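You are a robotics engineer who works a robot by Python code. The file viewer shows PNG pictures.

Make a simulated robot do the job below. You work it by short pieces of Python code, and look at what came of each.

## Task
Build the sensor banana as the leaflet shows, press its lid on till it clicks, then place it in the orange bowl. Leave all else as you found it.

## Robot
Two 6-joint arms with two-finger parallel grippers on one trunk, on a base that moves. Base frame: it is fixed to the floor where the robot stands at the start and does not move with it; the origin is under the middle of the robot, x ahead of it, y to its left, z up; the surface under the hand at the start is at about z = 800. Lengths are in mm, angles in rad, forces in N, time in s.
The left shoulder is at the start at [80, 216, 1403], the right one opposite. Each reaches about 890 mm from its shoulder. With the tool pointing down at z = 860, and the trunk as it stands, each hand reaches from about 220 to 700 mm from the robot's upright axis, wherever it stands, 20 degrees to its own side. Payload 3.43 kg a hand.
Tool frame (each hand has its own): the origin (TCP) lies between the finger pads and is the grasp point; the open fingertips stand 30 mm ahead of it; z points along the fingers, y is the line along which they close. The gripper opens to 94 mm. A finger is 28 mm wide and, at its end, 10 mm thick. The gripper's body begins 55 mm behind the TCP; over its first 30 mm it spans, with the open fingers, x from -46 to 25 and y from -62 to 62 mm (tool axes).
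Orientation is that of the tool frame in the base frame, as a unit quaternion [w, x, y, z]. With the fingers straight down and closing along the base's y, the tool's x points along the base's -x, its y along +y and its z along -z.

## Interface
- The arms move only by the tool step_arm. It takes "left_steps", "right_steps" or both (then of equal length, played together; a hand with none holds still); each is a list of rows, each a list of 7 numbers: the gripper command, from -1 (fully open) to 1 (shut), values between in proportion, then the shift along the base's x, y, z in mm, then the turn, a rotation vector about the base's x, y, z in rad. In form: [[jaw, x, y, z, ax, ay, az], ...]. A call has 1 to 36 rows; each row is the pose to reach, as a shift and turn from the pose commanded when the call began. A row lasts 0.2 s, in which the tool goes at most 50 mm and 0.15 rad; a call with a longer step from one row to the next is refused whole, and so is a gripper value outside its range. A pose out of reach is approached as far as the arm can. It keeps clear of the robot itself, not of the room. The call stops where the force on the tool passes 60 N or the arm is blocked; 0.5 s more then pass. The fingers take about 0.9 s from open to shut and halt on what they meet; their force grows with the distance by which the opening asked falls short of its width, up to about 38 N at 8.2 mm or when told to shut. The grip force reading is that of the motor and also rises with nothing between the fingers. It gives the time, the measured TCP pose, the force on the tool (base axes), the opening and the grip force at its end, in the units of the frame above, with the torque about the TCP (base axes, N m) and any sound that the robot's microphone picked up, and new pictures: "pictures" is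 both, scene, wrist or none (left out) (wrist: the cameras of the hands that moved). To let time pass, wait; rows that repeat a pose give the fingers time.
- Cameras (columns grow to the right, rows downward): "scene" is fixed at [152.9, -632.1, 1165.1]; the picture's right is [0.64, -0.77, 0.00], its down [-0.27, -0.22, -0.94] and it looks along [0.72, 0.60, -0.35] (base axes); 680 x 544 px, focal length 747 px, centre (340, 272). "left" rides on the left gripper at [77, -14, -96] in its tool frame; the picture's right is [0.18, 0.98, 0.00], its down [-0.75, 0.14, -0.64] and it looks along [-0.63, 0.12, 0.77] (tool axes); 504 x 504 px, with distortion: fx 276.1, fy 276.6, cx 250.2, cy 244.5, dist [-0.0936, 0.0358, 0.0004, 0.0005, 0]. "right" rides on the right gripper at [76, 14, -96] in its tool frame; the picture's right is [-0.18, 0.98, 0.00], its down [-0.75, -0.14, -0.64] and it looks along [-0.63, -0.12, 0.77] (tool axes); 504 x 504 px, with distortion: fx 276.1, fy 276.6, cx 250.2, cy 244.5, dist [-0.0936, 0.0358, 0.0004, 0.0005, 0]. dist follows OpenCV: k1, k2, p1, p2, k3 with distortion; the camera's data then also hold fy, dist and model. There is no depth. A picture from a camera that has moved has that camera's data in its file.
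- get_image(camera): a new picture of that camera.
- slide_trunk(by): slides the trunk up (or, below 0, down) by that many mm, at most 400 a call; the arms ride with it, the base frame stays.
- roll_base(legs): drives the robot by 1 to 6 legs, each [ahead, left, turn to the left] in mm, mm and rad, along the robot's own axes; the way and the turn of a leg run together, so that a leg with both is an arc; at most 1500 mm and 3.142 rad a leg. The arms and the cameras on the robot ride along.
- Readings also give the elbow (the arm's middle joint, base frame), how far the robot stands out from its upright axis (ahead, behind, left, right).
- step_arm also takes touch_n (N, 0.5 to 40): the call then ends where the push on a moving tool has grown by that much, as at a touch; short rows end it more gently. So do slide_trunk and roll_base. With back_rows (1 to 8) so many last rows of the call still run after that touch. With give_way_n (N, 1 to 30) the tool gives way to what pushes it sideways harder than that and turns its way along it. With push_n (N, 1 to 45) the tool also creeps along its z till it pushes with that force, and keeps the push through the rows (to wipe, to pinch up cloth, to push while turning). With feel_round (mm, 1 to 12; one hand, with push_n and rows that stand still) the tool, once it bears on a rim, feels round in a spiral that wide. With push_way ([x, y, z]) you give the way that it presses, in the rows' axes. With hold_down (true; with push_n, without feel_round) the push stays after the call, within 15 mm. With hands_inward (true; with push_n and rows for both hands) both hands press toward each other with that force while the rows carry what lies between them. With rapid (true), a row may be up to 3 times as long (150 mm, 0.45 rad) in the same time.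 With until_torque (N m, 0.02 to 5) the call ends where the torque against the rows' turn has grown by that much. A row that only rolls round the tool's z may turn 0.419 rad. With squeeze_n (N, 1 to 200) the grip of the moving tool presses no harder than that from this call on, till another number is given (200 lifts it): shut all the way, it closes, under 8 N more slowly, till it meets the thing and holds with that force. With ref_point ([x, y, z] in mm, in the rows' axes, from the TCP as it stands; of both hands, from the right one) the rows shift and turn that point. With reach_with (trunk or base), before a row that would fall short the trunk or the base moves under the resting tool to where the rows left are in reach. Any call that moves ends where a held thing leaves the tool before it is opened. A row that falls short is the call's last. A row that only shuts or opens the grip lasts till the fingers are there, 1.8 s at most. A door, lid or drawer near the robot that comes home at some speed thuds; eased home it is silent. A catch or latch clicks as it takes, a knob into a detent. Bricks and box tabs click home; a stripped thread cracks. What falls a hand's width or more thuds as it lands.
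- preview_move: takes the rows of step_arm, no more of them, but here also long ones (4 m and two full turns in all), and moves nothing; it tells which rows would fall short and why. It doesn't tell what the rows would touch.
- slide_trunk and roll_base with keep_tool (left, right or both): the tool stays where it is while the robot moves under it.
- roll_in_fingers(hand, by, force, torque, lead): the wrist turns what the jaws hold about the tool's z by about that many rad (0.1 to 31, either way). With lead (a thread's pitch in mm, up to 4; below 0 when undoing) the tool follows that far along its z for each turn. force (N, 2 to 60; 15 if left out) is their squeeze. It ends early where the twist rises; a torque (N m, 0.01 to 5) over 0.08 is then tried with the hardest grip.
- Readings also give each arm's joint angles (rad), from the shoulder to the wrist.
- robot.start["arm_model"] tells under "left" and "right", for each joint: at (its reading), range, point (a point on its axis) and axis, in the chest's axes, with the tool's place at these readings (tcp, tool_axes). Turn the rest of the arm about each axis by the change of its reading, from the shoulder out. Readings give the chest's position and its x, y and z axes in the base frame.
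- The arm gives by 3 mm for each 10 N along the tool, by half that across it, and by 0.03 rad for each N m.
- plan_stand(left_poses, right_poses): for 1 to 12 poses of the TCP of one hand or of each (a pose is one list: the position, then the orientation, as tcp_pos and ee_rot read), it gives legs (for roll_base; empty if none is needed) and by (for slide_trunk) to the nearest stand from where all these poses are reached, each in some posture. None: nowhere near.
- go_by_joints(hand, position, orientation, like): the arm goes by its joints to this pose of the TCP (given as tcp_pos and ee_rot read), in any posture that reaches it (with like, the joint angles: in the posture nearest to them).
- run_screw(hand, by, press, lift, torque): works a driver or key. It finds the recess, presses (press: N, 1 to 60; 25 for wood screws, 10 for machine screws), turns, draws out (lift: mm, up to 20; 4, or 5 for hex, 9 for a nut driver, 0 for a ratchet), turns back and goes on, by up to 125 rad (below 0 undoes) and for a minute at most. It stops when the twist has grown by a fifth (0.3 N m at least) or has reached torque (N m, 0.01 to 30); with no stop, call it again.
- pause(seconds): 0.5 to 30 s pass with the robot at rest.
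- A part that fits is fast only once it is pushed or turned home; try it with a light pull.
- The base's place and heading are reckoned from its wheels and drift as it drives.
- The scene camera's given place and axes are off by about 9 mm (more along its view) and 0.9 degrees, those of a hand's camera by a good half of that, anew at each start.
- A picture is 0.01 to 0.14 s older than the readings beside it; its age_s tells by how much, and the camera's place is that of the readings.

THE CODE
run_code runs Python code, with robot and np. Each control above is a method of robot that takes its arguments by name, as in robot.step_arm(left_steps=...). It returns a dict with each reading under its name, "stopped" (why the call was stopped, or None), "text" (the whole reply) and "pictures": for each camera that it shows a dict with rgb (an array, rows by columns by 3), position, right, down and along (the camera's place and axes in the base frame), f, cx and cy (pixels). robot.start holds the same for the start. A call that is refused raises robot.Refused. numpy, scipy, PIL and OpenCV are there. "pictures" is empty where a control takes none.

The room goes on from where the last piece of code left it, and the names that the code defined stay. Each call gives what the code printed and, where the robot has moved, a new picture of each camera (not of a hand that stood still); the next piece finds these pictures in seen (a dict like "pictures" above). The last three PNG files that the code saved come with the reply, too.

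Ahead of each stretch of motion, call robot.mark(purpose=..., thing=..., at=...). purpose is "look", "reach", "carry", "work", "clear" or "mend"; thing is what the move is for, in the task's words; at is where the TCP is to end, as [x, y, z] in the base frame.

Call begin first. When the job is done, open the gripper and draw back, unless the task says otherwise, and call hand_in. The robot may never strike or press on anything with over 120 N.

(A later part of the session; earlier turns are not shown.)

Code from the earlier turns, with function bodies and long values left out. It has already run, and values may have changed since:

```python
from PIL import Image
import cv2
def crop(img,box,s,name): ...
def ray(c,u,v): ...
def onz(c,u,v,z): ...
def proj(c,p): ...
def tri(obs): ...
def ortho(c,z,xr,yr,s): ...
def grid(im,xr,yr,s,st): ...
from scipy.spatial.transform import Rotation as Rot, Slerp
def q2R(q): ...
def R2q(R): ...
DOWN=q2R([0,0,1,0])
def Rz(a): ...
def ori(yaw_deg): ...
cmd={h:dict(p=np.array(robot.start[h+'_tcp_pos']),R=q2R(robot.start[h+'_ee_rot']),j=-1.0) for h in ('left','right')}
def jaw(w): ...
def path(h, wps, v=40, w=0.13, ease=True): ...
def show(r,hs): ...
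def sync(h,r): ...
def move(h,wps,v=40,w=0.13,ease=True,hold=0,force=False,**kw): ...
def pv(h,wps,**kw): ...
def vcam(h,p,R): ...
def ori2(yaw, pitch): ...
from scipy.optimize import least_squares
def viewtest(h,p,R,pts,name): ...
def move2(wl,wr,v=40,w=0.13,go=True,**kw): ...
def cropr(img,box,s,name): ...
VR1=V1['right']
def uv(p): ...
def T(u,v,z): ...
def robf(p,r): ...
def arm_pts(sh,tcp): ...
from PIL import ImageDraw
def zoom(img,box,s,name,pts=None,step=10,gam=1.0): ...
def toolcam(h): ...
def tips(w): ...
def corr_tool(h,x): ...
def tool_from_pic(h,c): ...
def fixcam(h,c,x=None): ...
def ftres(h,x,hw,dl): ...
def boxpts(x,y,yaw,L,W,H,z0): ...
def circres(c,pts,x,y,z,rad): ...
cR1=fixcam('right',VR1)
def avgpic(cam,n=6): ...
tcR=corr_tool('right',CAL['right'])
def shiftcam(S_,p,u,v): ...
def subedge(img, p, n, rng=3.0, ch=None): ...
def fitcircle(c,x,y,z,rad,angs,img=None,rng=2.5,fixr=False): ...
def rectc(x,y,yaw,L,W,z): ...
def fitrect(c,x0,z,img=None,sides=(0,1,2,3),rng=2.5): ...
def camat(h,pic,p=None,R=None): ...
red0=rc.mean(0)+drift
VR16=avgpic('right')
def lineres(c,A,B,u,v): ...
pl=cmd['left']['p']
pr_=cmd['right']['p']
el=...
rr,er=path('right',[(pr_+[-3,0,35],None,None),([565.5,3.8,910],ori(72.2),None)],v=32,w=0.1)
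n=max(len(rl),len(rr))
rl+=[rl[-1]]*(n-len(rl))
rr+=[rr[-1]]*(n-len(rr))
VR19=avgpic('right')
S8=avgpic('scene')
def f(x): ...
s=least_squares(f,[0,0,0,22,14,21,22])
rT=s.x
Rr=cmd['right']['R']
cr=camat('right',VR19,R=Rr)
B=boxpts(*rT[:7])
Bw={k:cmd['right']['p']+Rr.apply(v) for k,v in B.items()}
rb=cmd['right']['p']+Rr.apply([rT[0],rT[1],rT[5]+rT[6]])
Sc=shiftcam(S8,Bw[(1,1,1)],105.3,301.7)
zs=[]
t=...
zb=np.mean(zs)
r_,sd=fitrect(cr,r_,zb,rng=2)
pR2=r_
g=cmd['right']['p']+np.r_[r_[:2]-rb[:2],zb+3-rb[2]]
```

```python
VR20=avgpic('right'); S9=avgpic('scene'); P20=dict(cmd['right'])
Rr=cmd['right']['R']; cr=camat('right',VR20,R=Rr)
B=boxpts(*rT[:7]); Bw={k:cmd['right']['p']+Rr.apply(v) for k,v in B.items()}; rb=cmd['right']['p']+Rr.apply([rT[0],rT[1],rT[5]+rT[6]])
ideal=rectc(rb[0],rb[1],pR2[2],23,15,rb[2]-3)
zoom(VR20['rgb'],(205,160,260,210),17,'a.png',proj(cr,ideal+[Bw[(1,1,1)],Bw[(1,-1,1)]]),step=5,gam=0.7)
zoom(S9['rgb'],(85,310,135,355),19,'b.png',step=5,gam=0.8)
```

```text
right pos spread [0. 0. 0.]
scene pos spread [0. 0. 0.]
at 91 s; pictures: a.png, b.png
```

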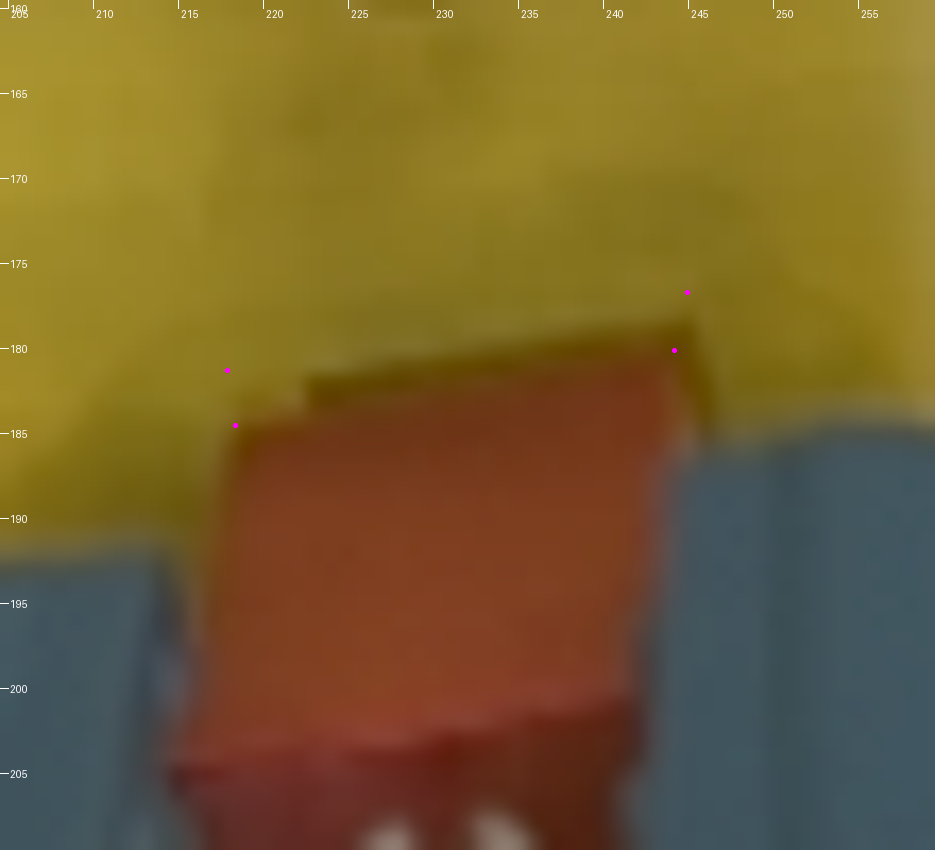

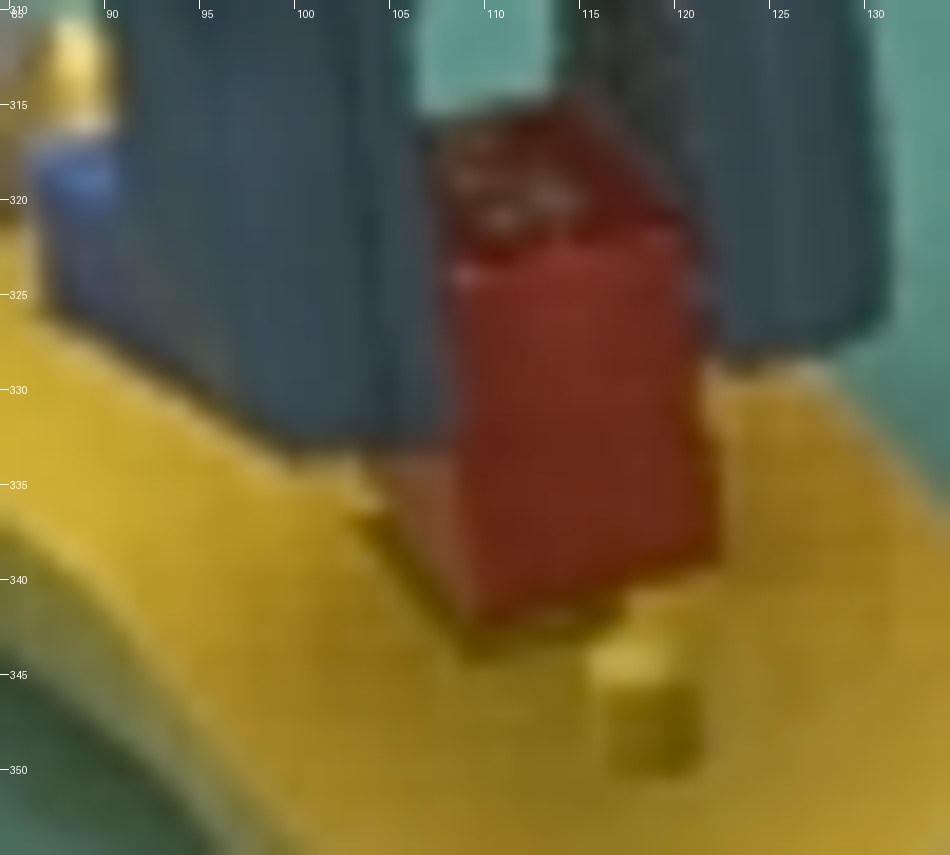

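```python
p0=cmd['right']['p'].copy(); R0=cmd['right']['R']
robot.mark(purpose='work',thing='red block',at=list(p0+[-.1,.3,-14]))
r=move('right',[(p0+[-.1,.3,-0.7],None,None),(p0+[-.1,.3,-16.5],None,None)],v=1.7,ease=False,touch_n=4)
print(np.array(r['right_tcp_pos'])-p0)
```

```text
t 93.6 stopped: stopped in row 10 (right hand): the force on the tool changed by as much as was asked; the commanded pose now lies on the row's line, as far along as the tool got
right pos [566.4, 3.9, 849.2] rot(deg) [0.0, 0.12, 72.02] F [0.2, 0.4, 0.6] T [0.01, -0.01, 0.03] w 13.3 g 18.6 q [-0.689, 0.562, 0.0, 0.93, 0.0, -1.492, -0.637]
[  1.16   0.41 -16.04]
at 94 s; pictures: scene, right
```

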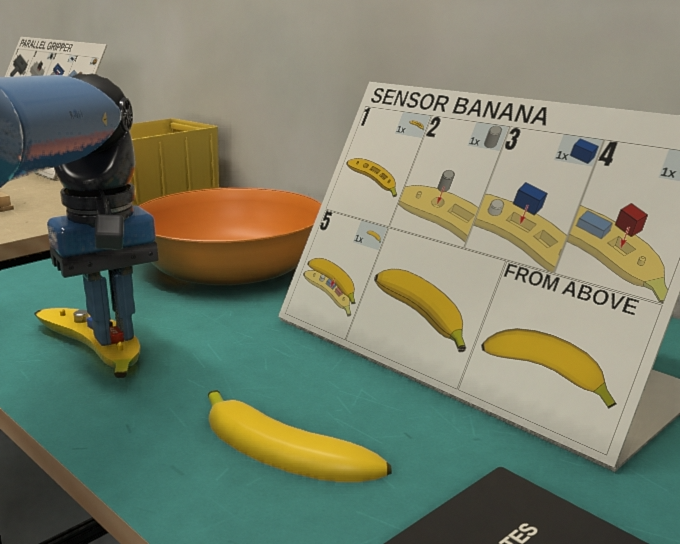

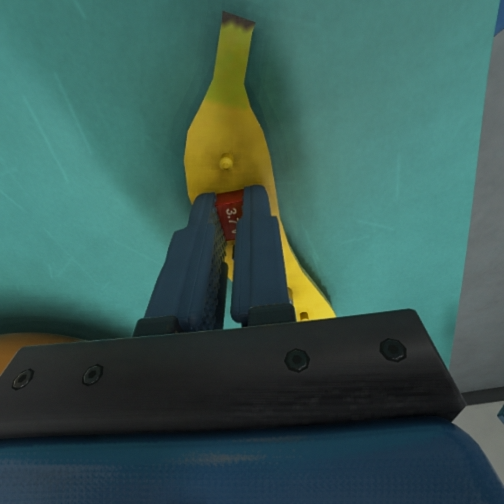

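```python
cmd['right']['p']=np.r_[p0[:2]+[-.1,.3],850.0]; cmd['right']['R']=R0
robot.mark(purpose='clear',thing='red block',at=[565,4,910])
p0=cmd['right']['p'].copy()
rows=[[jaw(25),0,0,0,0,0,0]]*3+[[jaw(25),0,0,6,0,0,0],[jaw(40),0,0,22,0,0,0],[jaw(70),0,0,44,0,0,0],[jaw(80),0,0,60,0,0,0]]
r=robot.step_arm(right_steps=rows); cmd['right']['p']=p0+[0,0,60]; cmd['right']['j']=jaw(80); show(r,['right'])
```

```text
t 95.9 stopped: None
right pos [565.6, 5.0, 911.3] rot(deg) [0.0, 0.37, 72.02] F [-0.4, 0.5, -0.1] T [0.01, -0.01, 0.01] w 79.9 g 0.1 q [-0.689, 0.543, 0.0, 1.154, 0.0, -1.703, -0.635]
at 96 s; pictures: scene, right
```

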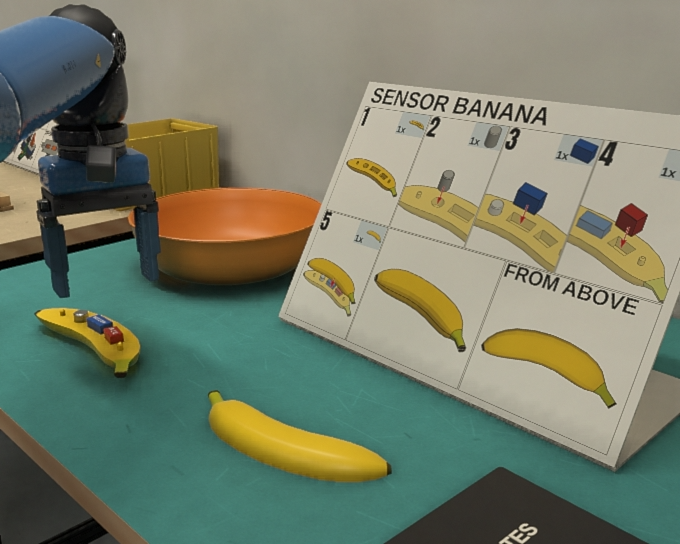

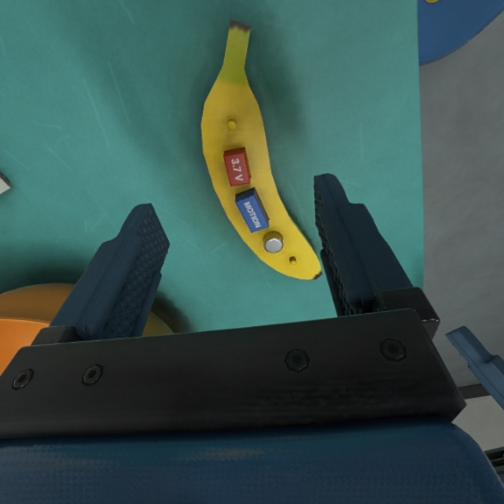

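```python
VR21=avgpic('right'); S10=avgpic('scene'); VL17=avgpic('left'); P21=dict(cmd['right'])
def outline(pic,seed,k=6,thr=-8,box=None):
    im=pic['rgb'].astype(np.float32); F=im[...,0]-im[...,2]
    big=cv2.resize(F,None,fx=k,fy=k,interpolation=cv2.INTER_CUBIC)
    m=(big>thr).astype(np.uint8); n,lab=cv2.connectedComponents(m); l=lab[int(seed[1]*k),int(seed[0]*k)]
    cs,_=cv2.findContours((lab==l).astype(np.uint8),cv2.RETR_EXTERNAL,cv2.CHAIN_APPROX_NONE); ct=max(cs,key=len)[:,0].astype(float)
    ct=(ct+.5)/k-.5
    from scipy.ndimage import gaussian_filter1d
    sm=gaussian_filter1d(ct,6,axis=0,mode='wrap'); d=np.gradient(sm,axis=0); d/=np.linalg.norm(d,axis=1)[:,None]+1e-9
    Lum=im[...,0]
    out=[];st=[]
    for p,t in zip(sm[::k],d[::k]):
        e,g=subedge(Lum,p,np.array([-t[1],t[0]]),2.2); out.append(e); st.append(g)
    return np.array(out),np.array(st)
def onzs(c,pts,z): return np.array([onz(c,u,v,z) for u,v in pts])
ob,st=outline(VR21,(232,100)); c21=camat('right',VR21,R=P21['R'])
ZB=819.6
Bo=onzs(c21,ob,ZB)
zoom(VR21['rgb'],(180,10,340,295),4.5,'a.png',ob)
import matplotlib; matplotlib.use('Agg'); import matplotlib.pyplot as plt
plt.figure(figsize=(14,6)); plt.plot(-Bo[:,1],Bo[:,0],'.',ms=2); plt.axis('equal'); plt.grid(); plt.tight_layout(); plt.savefig('b.png'); plt.close()
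zoom(S10['rgb'],(25,295,150,385),10,'c.png',step=5,gam=0.8)
```

```text
right pos spread [0. 0. 0.]
scene pos spread [0. 0. 0.]
left pos spread [0. 0. 0.]
Traceback (most recent call last):
  File "code64", line 21, in <module>
    import matplotlib; matplotlib.use('Agg'); import matplotlib.pyplot as plt
    ^^^^^^^^^^^^^^^^^
ModuleNotFoundError: No module named 'matplotlib'
at 96 s; pictures: a.png
```

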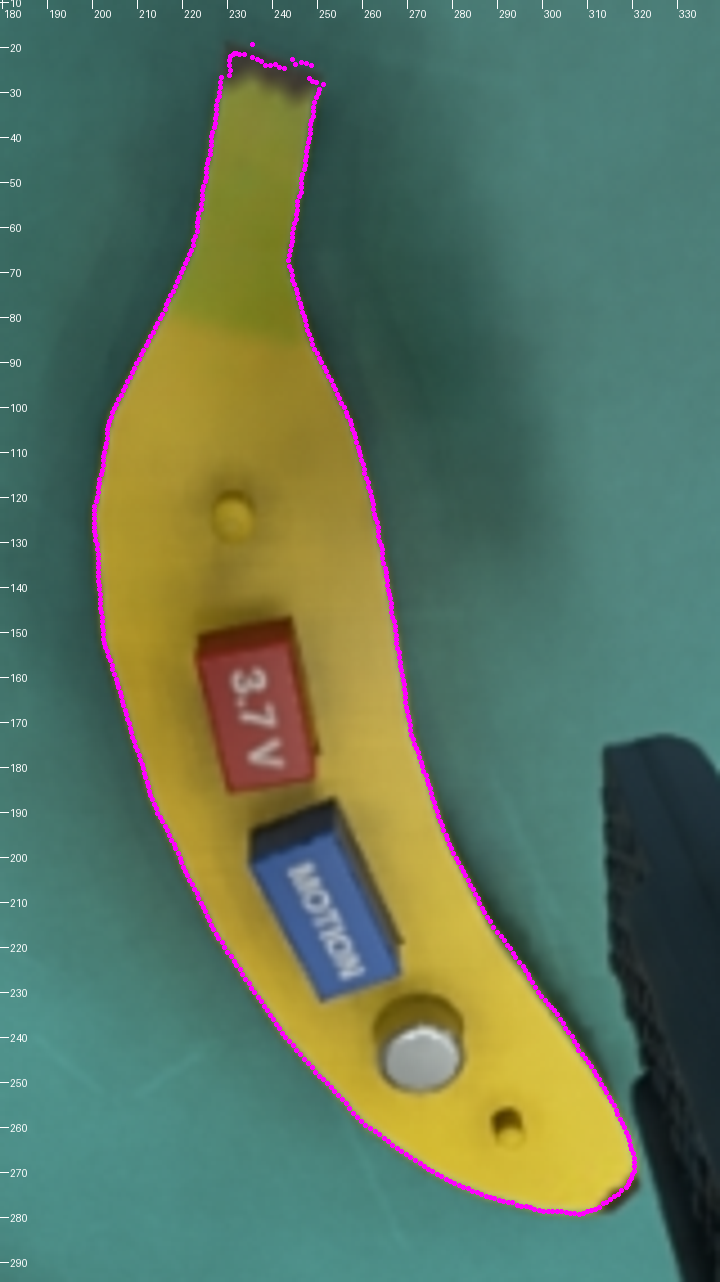

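```python
def plot(sets,name,s=6):
    A=np.vstack([p[:,:2] for p,_ in sets]); x0,x1,y0,y1=A[:,0].min()-10,A[:,0].max()+10,A[:,1].min()-10,A[:,1].max()+10
    im=Image.new('RGB',(int((y1-y0)*s),int((x1-x0)*s)),'white'); d=ImageDraw.Draw(im)
    for x in range(int(x0//10+1)*10,int(x1),10): d.line([0,(x1-x)*s,im.width,(x1-x)*s],fill=(225,225,225)); d.text((0,(x1-x)*s),str(x),fill='black')
    for y in range(int(y0//10+1)*10,int(y1),10): d.line([(y1-y)*s,0,(y1-y)*s,im.height],fill=(225,225,225)); d.text(((y1-y)*s,0),str(y),fill='black')
    for p,col in sets:
        for q in p: X,Y=(y1-q[1])*s,(x1-q[0])*s; d.ellipse([X-1.2,Y-1.2,X+1.2,Y+1.2],fill=col)
    im.save(name)
from scipy.spatial import cKDTree
from scipy.ndimage import gaussian_filter1d
def densify(Pp,sig=1.0,st=0.25):
    Q=gaussian_filter1d(Pp[:,:2],sig,axis=0,mode='wrap'); Q=np.r_[Q,Q[:1]]; sN=np.r_[0,np.cumsum(np.linalg.norm(np.diff(Q,axis=0),axis=1))]; t=np.arange(0,sN[-1],st)
    D=np.c_[np.interp(t,sN,Q[:,0]),np.interp(t,sN,Q[:,1])]; Tn=np.gradient(gaussian_filter1d(D,6,axis=0,mode='wrap'),axis=0); Tn/=np.linalg.norm(Tn,axis=1)[:,None]
    N=np.c_[Tn[:,1],-Tn[:,0]]
    if np.mean(np.sum(N*(D-D.mean(0)),axis=1))<0: N=-N
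    return D,N
BD,BN=densify(Bo); BT=cKDTree(BD)
def sdist(q): _,i=BT.query(q[:,:2]); return np.sum((q[:,:2]-BD[i])*BN[i],axis=1)
def rot2(a_): return np.array([[np.cos(a_),-np.sin(a_)],[np.sin(a_),np.cos(a_)]])
G=np.array([572.,32.])   # grasp point on the banana, in the base's place
def tobase(q,x): return (q[:,:2]-x[:2])@rot2(-x[2]).T+G     # x: where G lies on the lid, and the lid's turn
ol,st=outline(VR1,(230,125)); Lo=onzs(cR1,ol,802)
s=least_squares(lambda x:sdist(tobase(Lo,x)),[540,-225,np.radians(-170)],loss='soft_l1',f_scale=.5); print(s.x,np.degrees(s.x[2]),np.std(s.fun)); lid0=s.x
pinS=onz(c21,231.3,123.3,ZB); pinT=onz(c21,292.2,258.8,ZB); print(pinS,pinT)
plot([(Bo,'blue'),(tobase(Lo,s.x),'red'),(np.array([pinS,pinT,[*G,0]]),'black')],'a.png')
zoom(S10['rgb'],(25,295,150,385),10,'c.png',step=5,gam=0.8)
zoom(VR1['rgb'],(115,90,340,205),6,'b.png',ol)
```

```text
[ 536.36 -233.08   -2.91] -166.89028155816175 0.6015462765427678
[555.44 -22.89 819.6 ] [567.08 102.68 819.6 ]
at 96 s; pictures: a.png, c.png, b.png
```

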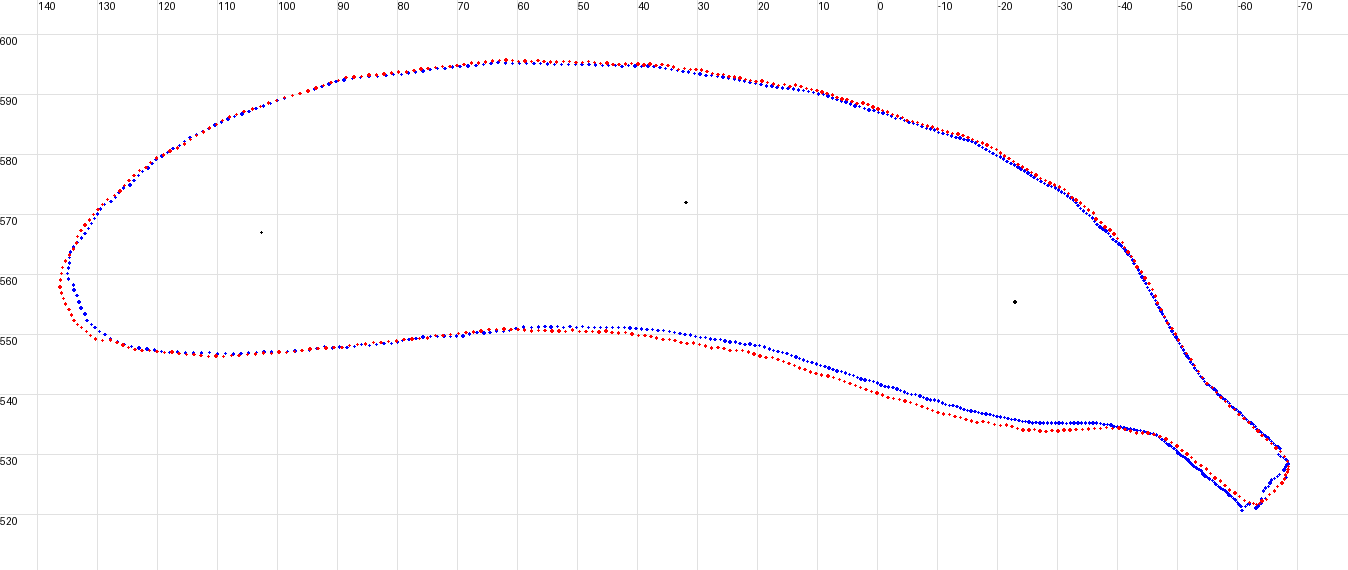

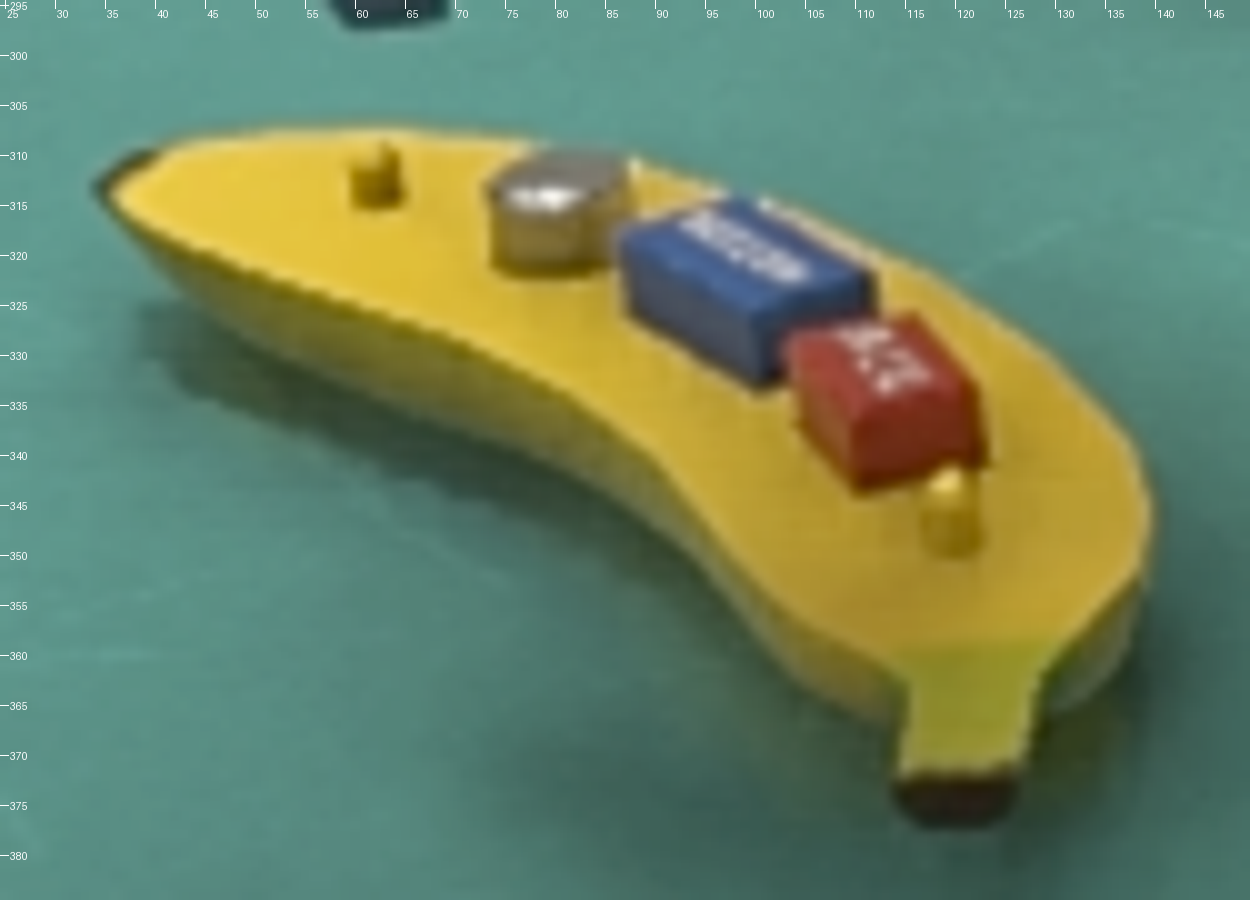

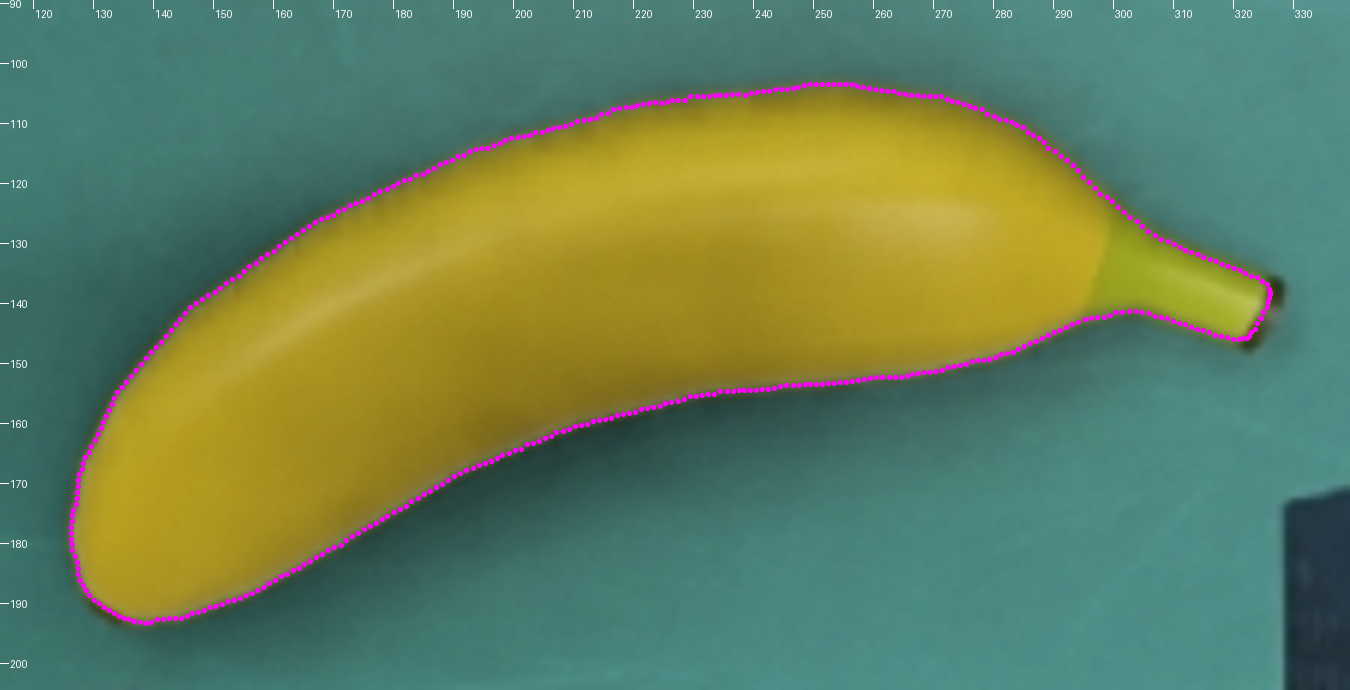

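```python
lidg=np.array([546,-247.5,np.radians(-168.8)])
hp=np.r_[(P21['p'][:2]-G)@rot2(lidg[2]).T+lidg[:2],890.4]; print(hp)
robot.mark(purpose='reach',thing='lid',at=list(hp))
r=move('right',[([558,-110,905],ori(-12),None),(hp,ori(72-168.8),jaw(80))],w=0.145)
```

```text
[ 547.25 -218.5   890.4 ]
t 100.8 stopped: None
right pos [549.0, -218.7, 890.6] rot(deg) [0.39, -0.13, -97.13] F [-0.2, -0.3, -0.2] T [0.0, 0.02, 0.01] w 79.9 g 0.0 q [-0.278, 0.208, 0.0, 1.599, 0.0, -1.801, 1.904]
at 101 s; pictures: scene, right
```

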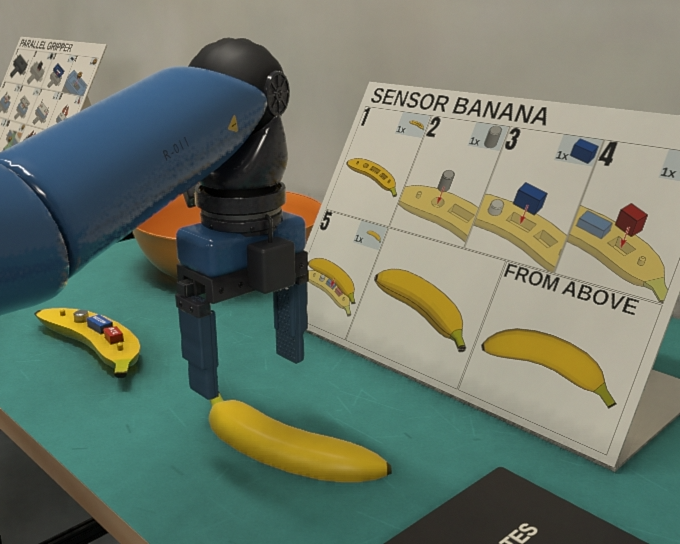

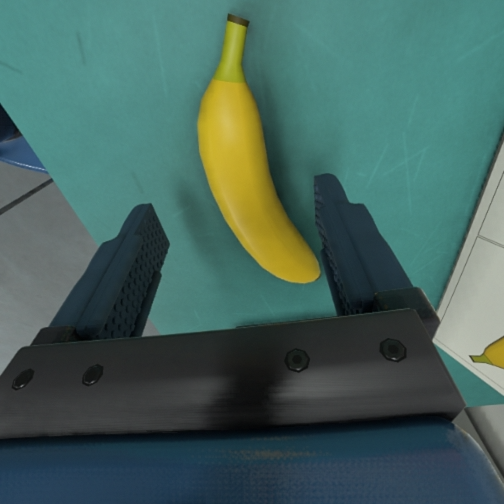

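```python
VR22=avgpic('right'); S11=avgpic('scene'); P22=dict(cmd['right'])
from scipy.spatial import Voronoi
Dm,_=densify(Bo,1.5,1.0); vo=Voronoi(Dm).vertices
ins=np.array([cv2.pointPolygonTest(Dm.astype(np.float32),(float(p[0]),float(p[1])),True) for p in vo]); MC=vo[ins>2.5]; MR=ins[ins>2.5]
# fill gaps on the medial axis with extra discs
xs,ys=np.meshgrid(np.arange(515,600,1.0),np.arange(-70,140,1.0)); Q=np.c_[xs.ravel(),ys.ravel()]; dq=-sdist(Q)
MC=np.c_[MC,np.zeros(len(MC))]; print(len(MC),MR.max())
def rays(c,pts):
    K=np.array([[c['f'],0,c['cx']],[0,c.get('fy',c['f']),c['cy']],[0,0,1]])
    n=cv2.undistortPointsIter(np.array(pts,float).reshape(-1,1,2),K,np.array(c.get('dist',np.zeros(5))),None,None,(3,100,1e-9)).reshape(-1,2)
    d=n[:,:1]*c['right']+n[:,1:]*c['down']+c['along']; return np.array(c['position']),d/np.linalg.norm(d,axis=1)[:,None]
def lidres(o,d,pos,R,k):
    # pos: world place of G on the rim plane; R: turn of the lid from the base's place
    o2=R.inv().apply(o-pos)+np.r_[G,0]; d2=R.inv().apply(d); o2=o2*[1,1,1/k]; d2=d2*[1,1,1/k]; d2/=np.linalg.norm(d2,axis=1)[:,None]
    tmax=-o2[2]/d2[:,2]; t=np.minimum((MC-o2)@d2.T,tmax[None]) # M x N
    w=o2-MC; dist=np.sqrt(np.maximum((w*w).sum(1)[:,None]+2*t*(w@d2.T)+t*t,0))
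    return (dist-MR[:,None]).min(0)
def goodpts(pic,seed,minst=12,thr=-8):
    o,st=outline(pic,seed,thr=thr); im=pic['rgb'].astype(np.float32)
    mx=cv2.dilate(im[...,0]-im[...,2],np.ones((5,5))); v=mx[o[:,1].round().astype(int).clip(0,im.shape[0]-1),o[:,0].round().astype(int).clip(0,im.shape[1]-1)]
    ok=(st>minst)&(v>55)&(o.min(1)>2); return o[ok]
o22=goodpts(VR22,(232,130)); c22=camat('right',VR22,R=tool_from_pic('right',VR22)[1]); r22=rays(c22,o22)
os_=goodpts(S11,(300,445)); rS=rays(S11,os_)
o16=goodpts(VR16,(365,260)); o16=o16[(o16[:,0]>338)&(o16[:,1]<305)&(o16[:,1]>226)]; r16=rays(camat('right',VR16,p=np.array([red0[0]-4,red0[1],880])),o16)
def f(x):
    pos=np.r_[x[:2],x[3]]; R=Rz(x[2])
    return np.r_[lidres(*r22,pos,R,x[4]),lidres(*rS,np.r_[x[5:7],800],Rz(x[7]),x[4])*.5]
s=least_squares(f,[546,-247,lidg[2],800,1,536,-233,-2.91],loss='soft_l1',f_scale=.3,x_scale=[1,1,.01,1,.05,1,1,.01]); print(s.x,np.degrees(s.x[[2,7]]),np.std(s.fun[:len(o22)]),np.std(s.fun[len(o22):])*2)
lidfit=s.x.copy(); KL=s.x[4]
print('res on other view',np.round(lidres(*r16,np.r_[s.x[:2],s.x[3]],Rz(s.x[2]),KL)[::10],1))
print(np.round(s.fun[:len(o22)][::8],1))
zoom(VR22['rgb'],(180,5,340,295),4.5,'a.png',o22)
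zoom(S11['rgb'],(195,380,405,495),6,'b.png',os_)
```

```text
right pos spread [0. 0. 0.]
scene pos spread [0. 0. 0.]
452 22.26657649279406
[ 544.99 -245.72   -2.95  800.79    1.06  540.34 -233.11   -2.94] [-168.98 -168.42] 0.3302404268860407 0.5793835250860699
res on other view [-0.6 -0.7 -0.7 -0.7 -0.8 -1.4 -1.2 -1.6 -1.8 -0.3 -0. ]
[ 1.1 -0.3 -0.5 -0.6 -0.5 -0.4 -0.2 -0.2 -0.1  0.1  0.2  0.  -0.   0.1
  0.1  0.2  0.2  0.2  0.1  0.1  0.2  0.1  0.1  0.2  0.1  0.2 -0.1 -0.1
 -0.1  0.  -0.1  0.1  0.1  0.  -0.5 -0.4 -0.6 -0.6  0.1  1.   0.3  0.2
 -0.2 -0.4 -0.8 -0.5 -0.9 -0.2 -0.2  0.   0.2  0.1  0.4  0.2  0.2  0.3
  0.1  0.3  0.3  0.2  0.2  0.1  0.2 -0.1 -0.3 -0.  -0.3 -0.4 -0.5 -0.5
 -0.5]
at 101 s; pictures: a.png, b.png
```

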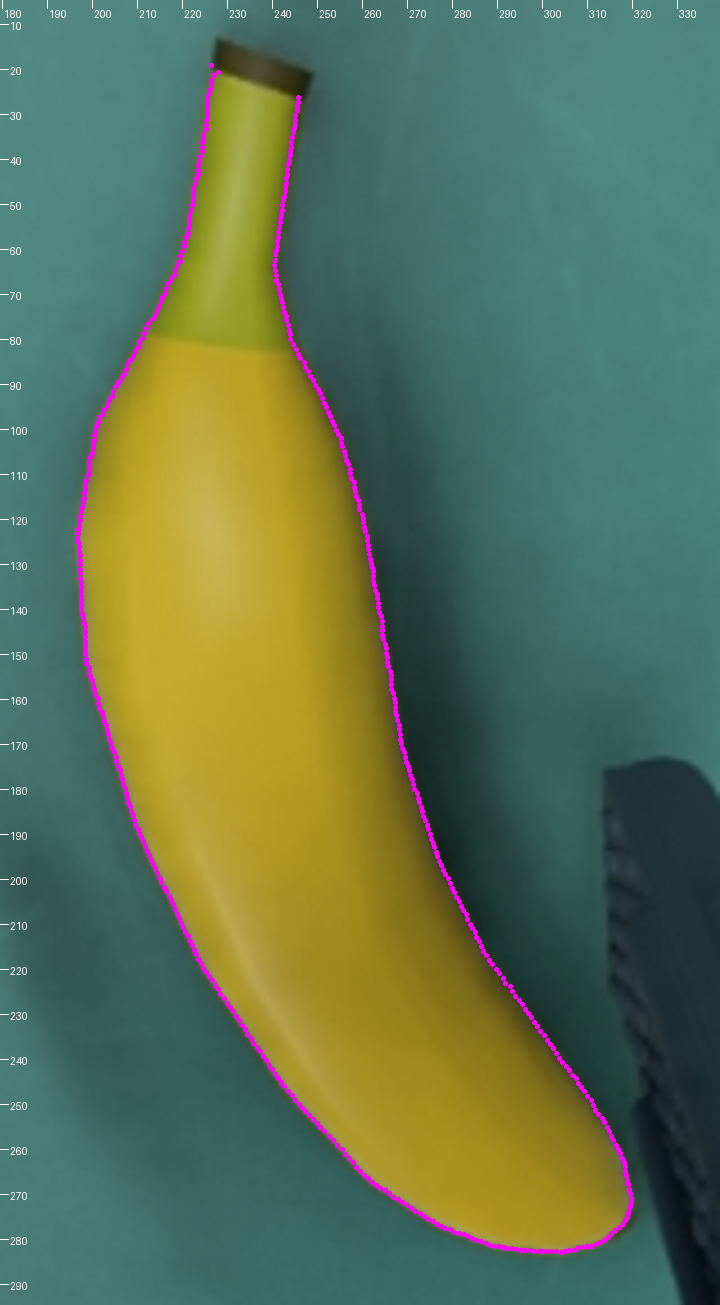

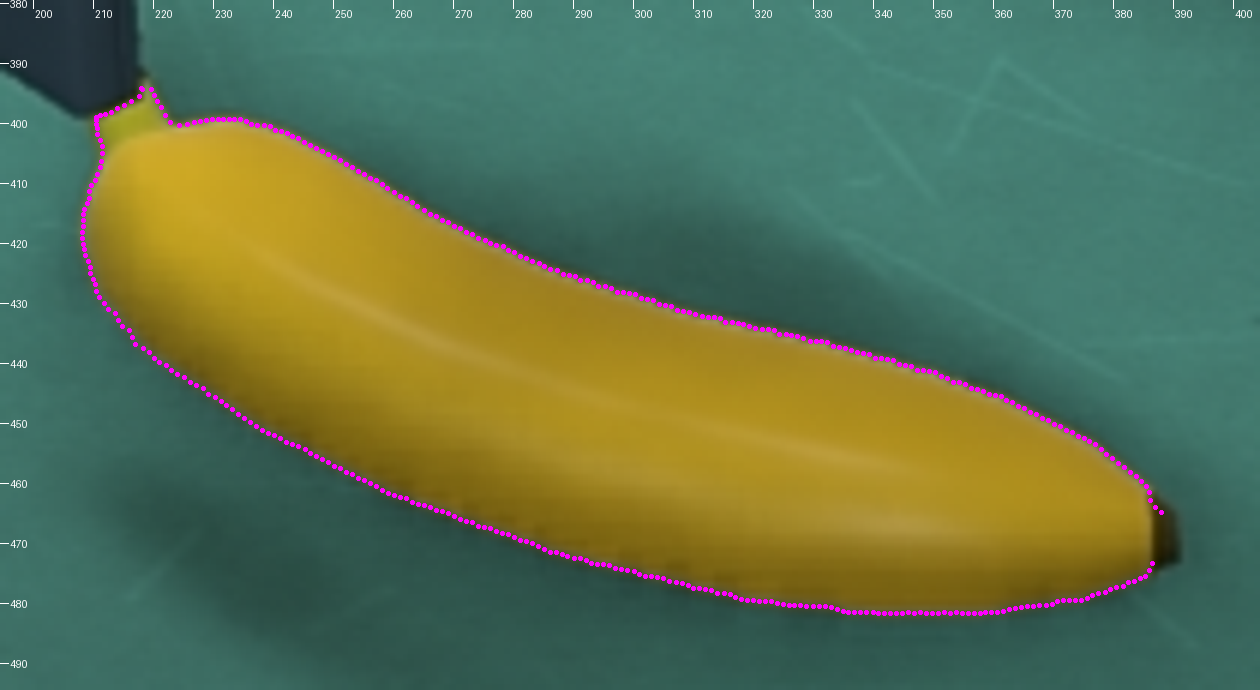

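```python
# local direction of the banana at the grasp, from the inner edge's chord and the outer edge
def width_at(yaw):
    e=np.array([np.cos(yaw),np.sin(yaw)]);n=np.array([-e[1],e[0]]); q=BD-G; m=np.abs(q@e)<13; return (q[m]@n).max(),(q[m]@n).min()
ws=[(width_at(np.radians(a_))[0]-width_at(np.radians(a_))[1],a_) for a_ in np.arange(76,88,.25)]; wmin,yG=min(ws); off=np.mean(width_at(np.radians(yG))); print(wmin,yG,off)
Gg=G+off*np.array([-np.sin(np.radians(yG)),np.cos(np.radians(yG))])
gp=np.r_[(Gg-G)@rot2(lidfit[2]).T+lidfit[:2],831.6]; gy=yG+np.degrees(lidfit[2])+0.3; print(gp,gy)
robot.mark(purpose='reach',thing='lid',at=list(gp))
r=move('right',[(gp+[0,0,30],ori(gy),jaw(66)),(gp+[0,0,5],None,jaw(58))],v=22,w=0.08)
r=move('right',[(gp,None,None)],v=2.5,ease=False,touch_n=3)
if not r['stopped']:
    r=move('right',[(None,None,1.0)],squeeze_n=200)
```

```text
44.274493415870964 83.75 0.19370500473732477
[ 545.18 -245.7   831.6 ] -84.9264828486187
t 102.2 stopped: None
right pos [545.4, -244.2, 837.1] rot(deg) [0.13, -0.13, -84.89] F [1.0, -0.3, 0.8] T [0.01, 0.0, -0.05] w 59.6 g 0.1 q [-0.22, 0.18, 0.0, 1.468, 0.0, -1.646, 1.634]
t 103.2 stopped: None
right pos [546.3, -245.1, 833.4] rot(deg) [-0.13, -0.13, -84.89] F [0.0, -0.6, 0.6] T [-0.03, 0.0, -0.04] w 62.6 g 0.0 q [-0.22, 0.183, 0.0, 1.45, -0.002, -1.63, 1.632]
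t 104.3 stopped: None
right pos [546.3, -245.6, 833.9] rot(deg) [0.38, -0.38, -84.89] F [0.7, 0.3, -0.3] T [-0.07, 0.01, -0.01] w 43.3 g 38.0 q [-0.218, 0.178, 0.0, 1.457, 0.0, -1.627, 1.63]
  > left_mean force: [0.07, -0.21, 0.16]
  > right_mean force: [0.03, 0.04, 0.45]
at 104 s; pictures: scene, right
```

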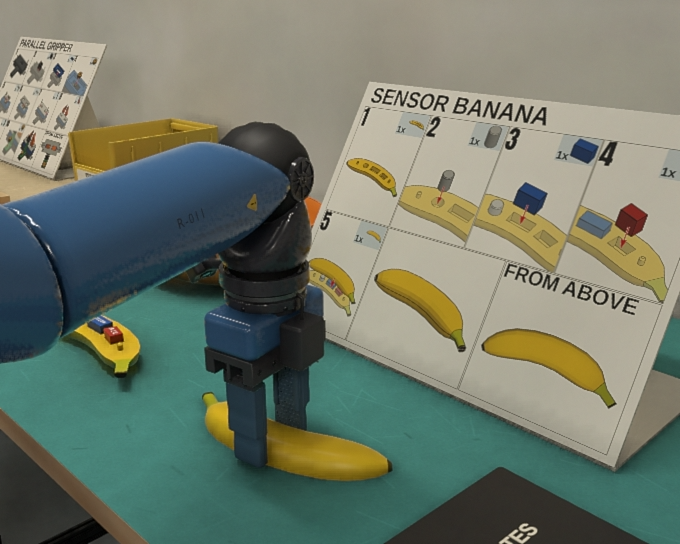

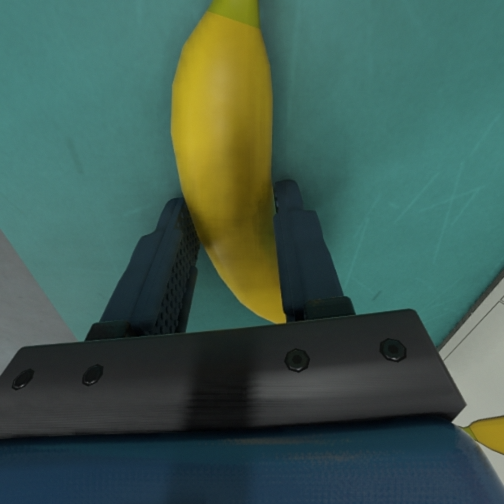

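```python
VR23=avgpic('right'); S12=avgpic('scene'); P23=dict(cmd['right'])
def inhand_pts(pic):
    o=goodpts(pic,(225,120))
    ok=(o[:,1]>3)&(o[:,1]<312)
    ok&=~((o[:,0]>268)&(o[:,1]>178))&~((o[:,0]<206)&(o[:,1]>190)&(o[:,1]<250))
    return o[ok]
o23=inhand_pts(VR23); rr23=rays(tcR,o23)
def lid_in_tool(x): return np.array([x[0],x[1],x[3]]), DOWN.inv()*Rot.from_rotvec([x[4],x[5],0])*Rz(x[2])
def fit_inhand(rs,z0=None,sz=0.7,st=0.005):
    def f(x):
        pos,R=lid_in_tool(x); return np.r_[lidres(*rs,pos,R,KL)/.3,(x[3]-(z0 or 32))/sz*3,x[4:6]/st*3]
    s=least_squares(f,[0,0,np.radians(-85),32,0,0],loss='soft_l1',x_scale=[1,1,.01,1,.01,.01]); return s.x,s.fun*.3
for z0 in (31,32,33):
    x,fn=fit_inhand(rr23,z0,0.01); print(x[:4],np.degrees(x[2]),np.degrees(x[4:]),np.std(fn[:-3]),np.mean(fn[:-3]))
x,fn=fit_inhand(rr23,32,30); print(x[:4],np.degrees(x[2]),np.std(fn[:-3])); print(np.round(fn[:-3][::10],1))
zoom(VR23['rgb'],(150,0,330,330),4,'a.png',o23)
zoom(S12['rgb'],(195,380,405,495),6,'b.png',os_,gam=0.8)
```

```text
right pos spread [0. 0. 0.]
scene pos spread [0. 0. 0.]
[ 0.41 -0.7  -1.42 31.  ] -81.36477575240993 [-0.02  0.69] 0.11660284856794222 -0.0047389134421417355
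[ 0.63 -1.08 -1.43 32.  ] -81.74404481162532 [0.07 0.81] 0.14714395230086816 0.06363137188639822
[ 0.69 -1.35 -1.43 33.  ] -82.06081542694898 [3.12 1.16] 0.19450013088882087 0.09686774782190322
[ 0.42 -0.74 -1.42 31.09] -81.4009529993147 0.11570689225643081
[-0.3 -0.2 -0.1 -0.   0.1  0.   0.  -0.1  0.1 -0.   0.   0.   0.1  0.1
 -0.   0.1  0.   0.   0.1 -0.1 -0.   0.  -0.   0.1  0.1 -0.2 -0.1 -0.2
  0.1 -0.  -0.1 -0.   0.2  0.2  0.1  0.2  0.2  0.1 -0.   0.1 -0.1 -0.2
 -0.1]
at 104 s; pictures: a.png, b.png
```

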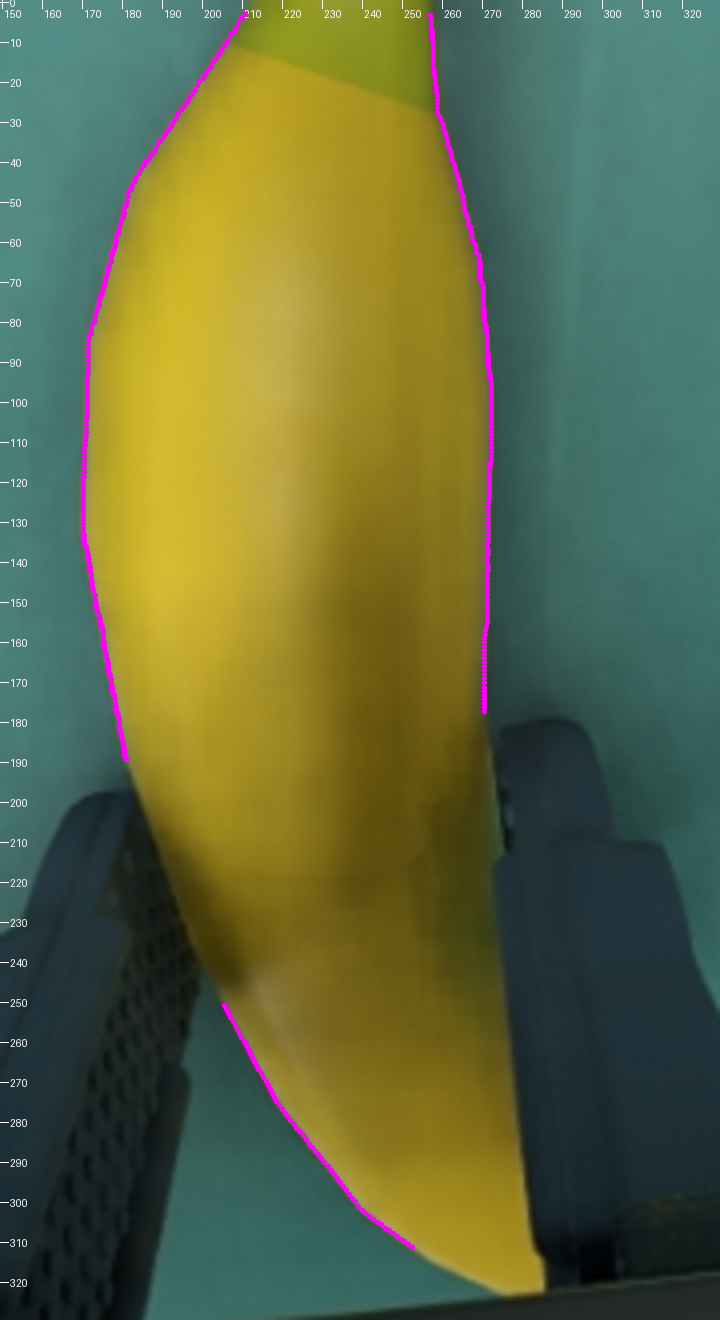

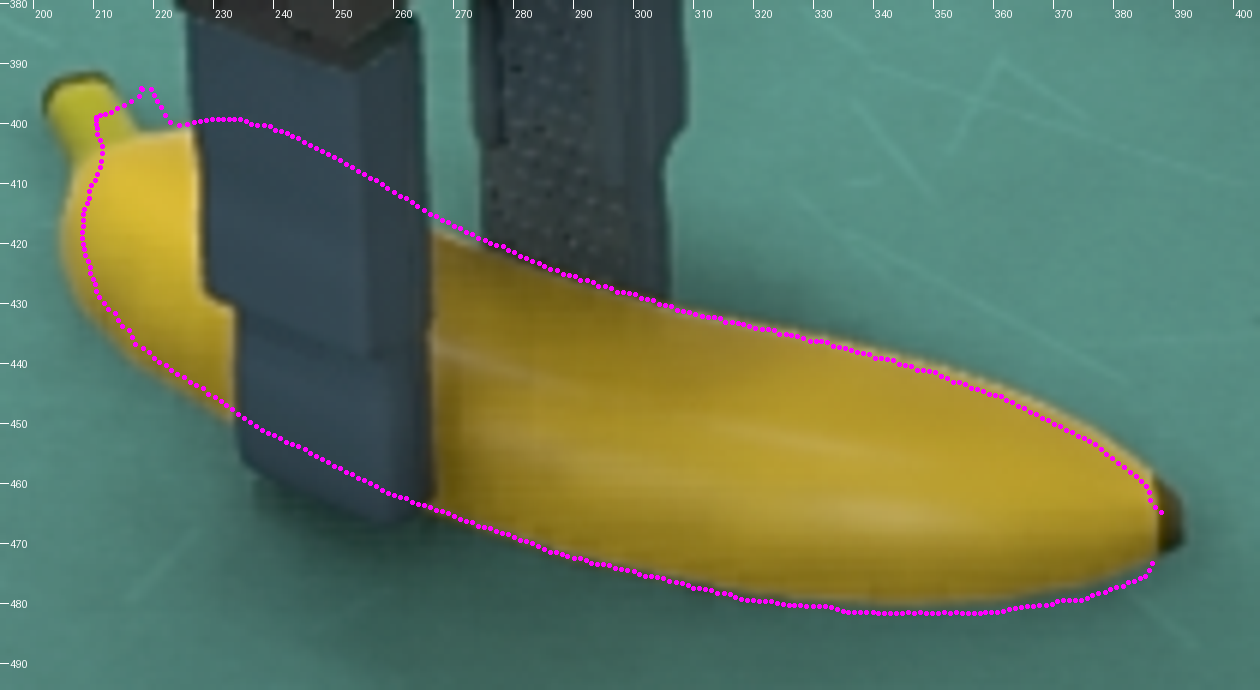

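```python
lidT=x.copy()
Rf=ori(-np.degrees(lidT[2])); off=Rf.apply([lidT[0],lidT[1],lidT[3]]); seat=np.r_[G,ZB]-off; print(seat)
p0=cmd['right']['p']
robot.mark(purpose='carry',thing='lid',at=list(seat+[0,0,15]))
r=move('right',[(p0+[0,3,30],None,None),([556,-130,890],ori(-2),None),(seat+[0,-8,38],Rf,None),(seat+[0,0,15],None,None)],v=22,w=0.135)
```

```text
[571.34  32.53 850.69]
t 109.8 stopped: None
right pos [571.4, 33.7, 867.2] rot(deg) [0.0, 0.25, 81.24] F [-0.2, -0.5, -0.8] T [-0.03, -0.01, 0.04] w 43.3 g 38.2 q [-0.726, 0.644, 0.0, 0.836, 0.0, -1.487, -0.761]
at 110 s; pictures: scene, right
```

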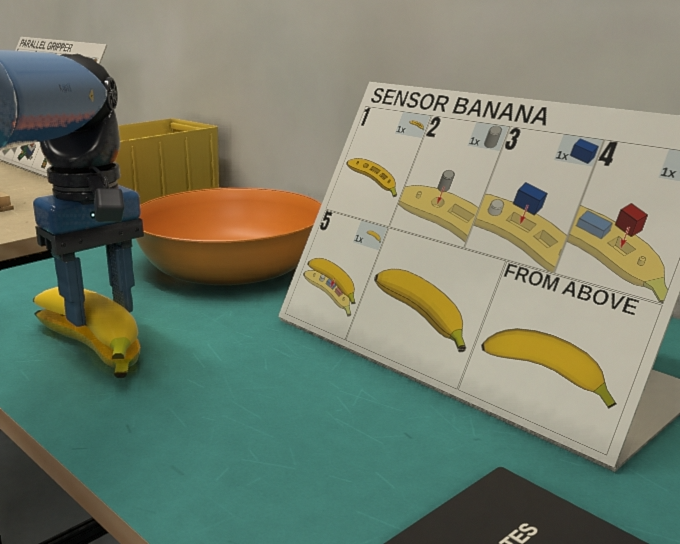

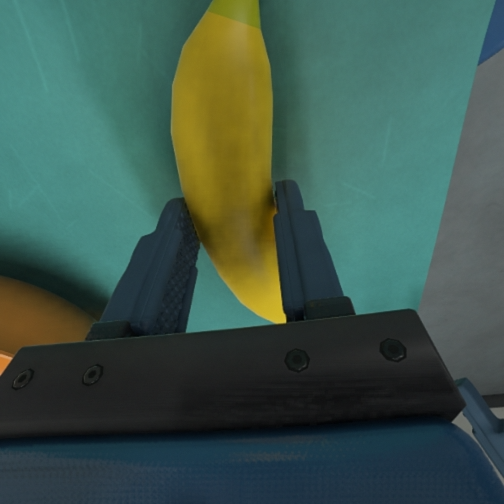

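```python
VR24=avgpic('right'); S13=avgpic('scene',10); VL18=avgpic('left',10); P24=dict(cmd['right'])
x,fn=fit_inhand(rays(tcR,inhand_pts(VR24)),31.1,1); print(x[:4],np.degrees(x[2]),np.degrees(x[4:]),np.std(fn[:-3]))
zoom(S13['rgb'],(25,280,150,385),10,'a.png',step=5,gam=0.8)
zoom(VL18['rgb'],(110,195,250,300),9,'b.png',step=5)
zoom(VL17['rgb'],(110,195,250,300),9,'c.png',step=5)
```

```text
right pos spread [0. 0. 0.]
scene pos spread [0. 0. 0.]
left pos spread [0. 0. 0.]
[ 0.58 -0.74 -1.42 30.95] -81.55323783230322 [-0.01  0.99] 0.07571474424206798
at 110 s; pictures: a.png, b.png, c.png
```

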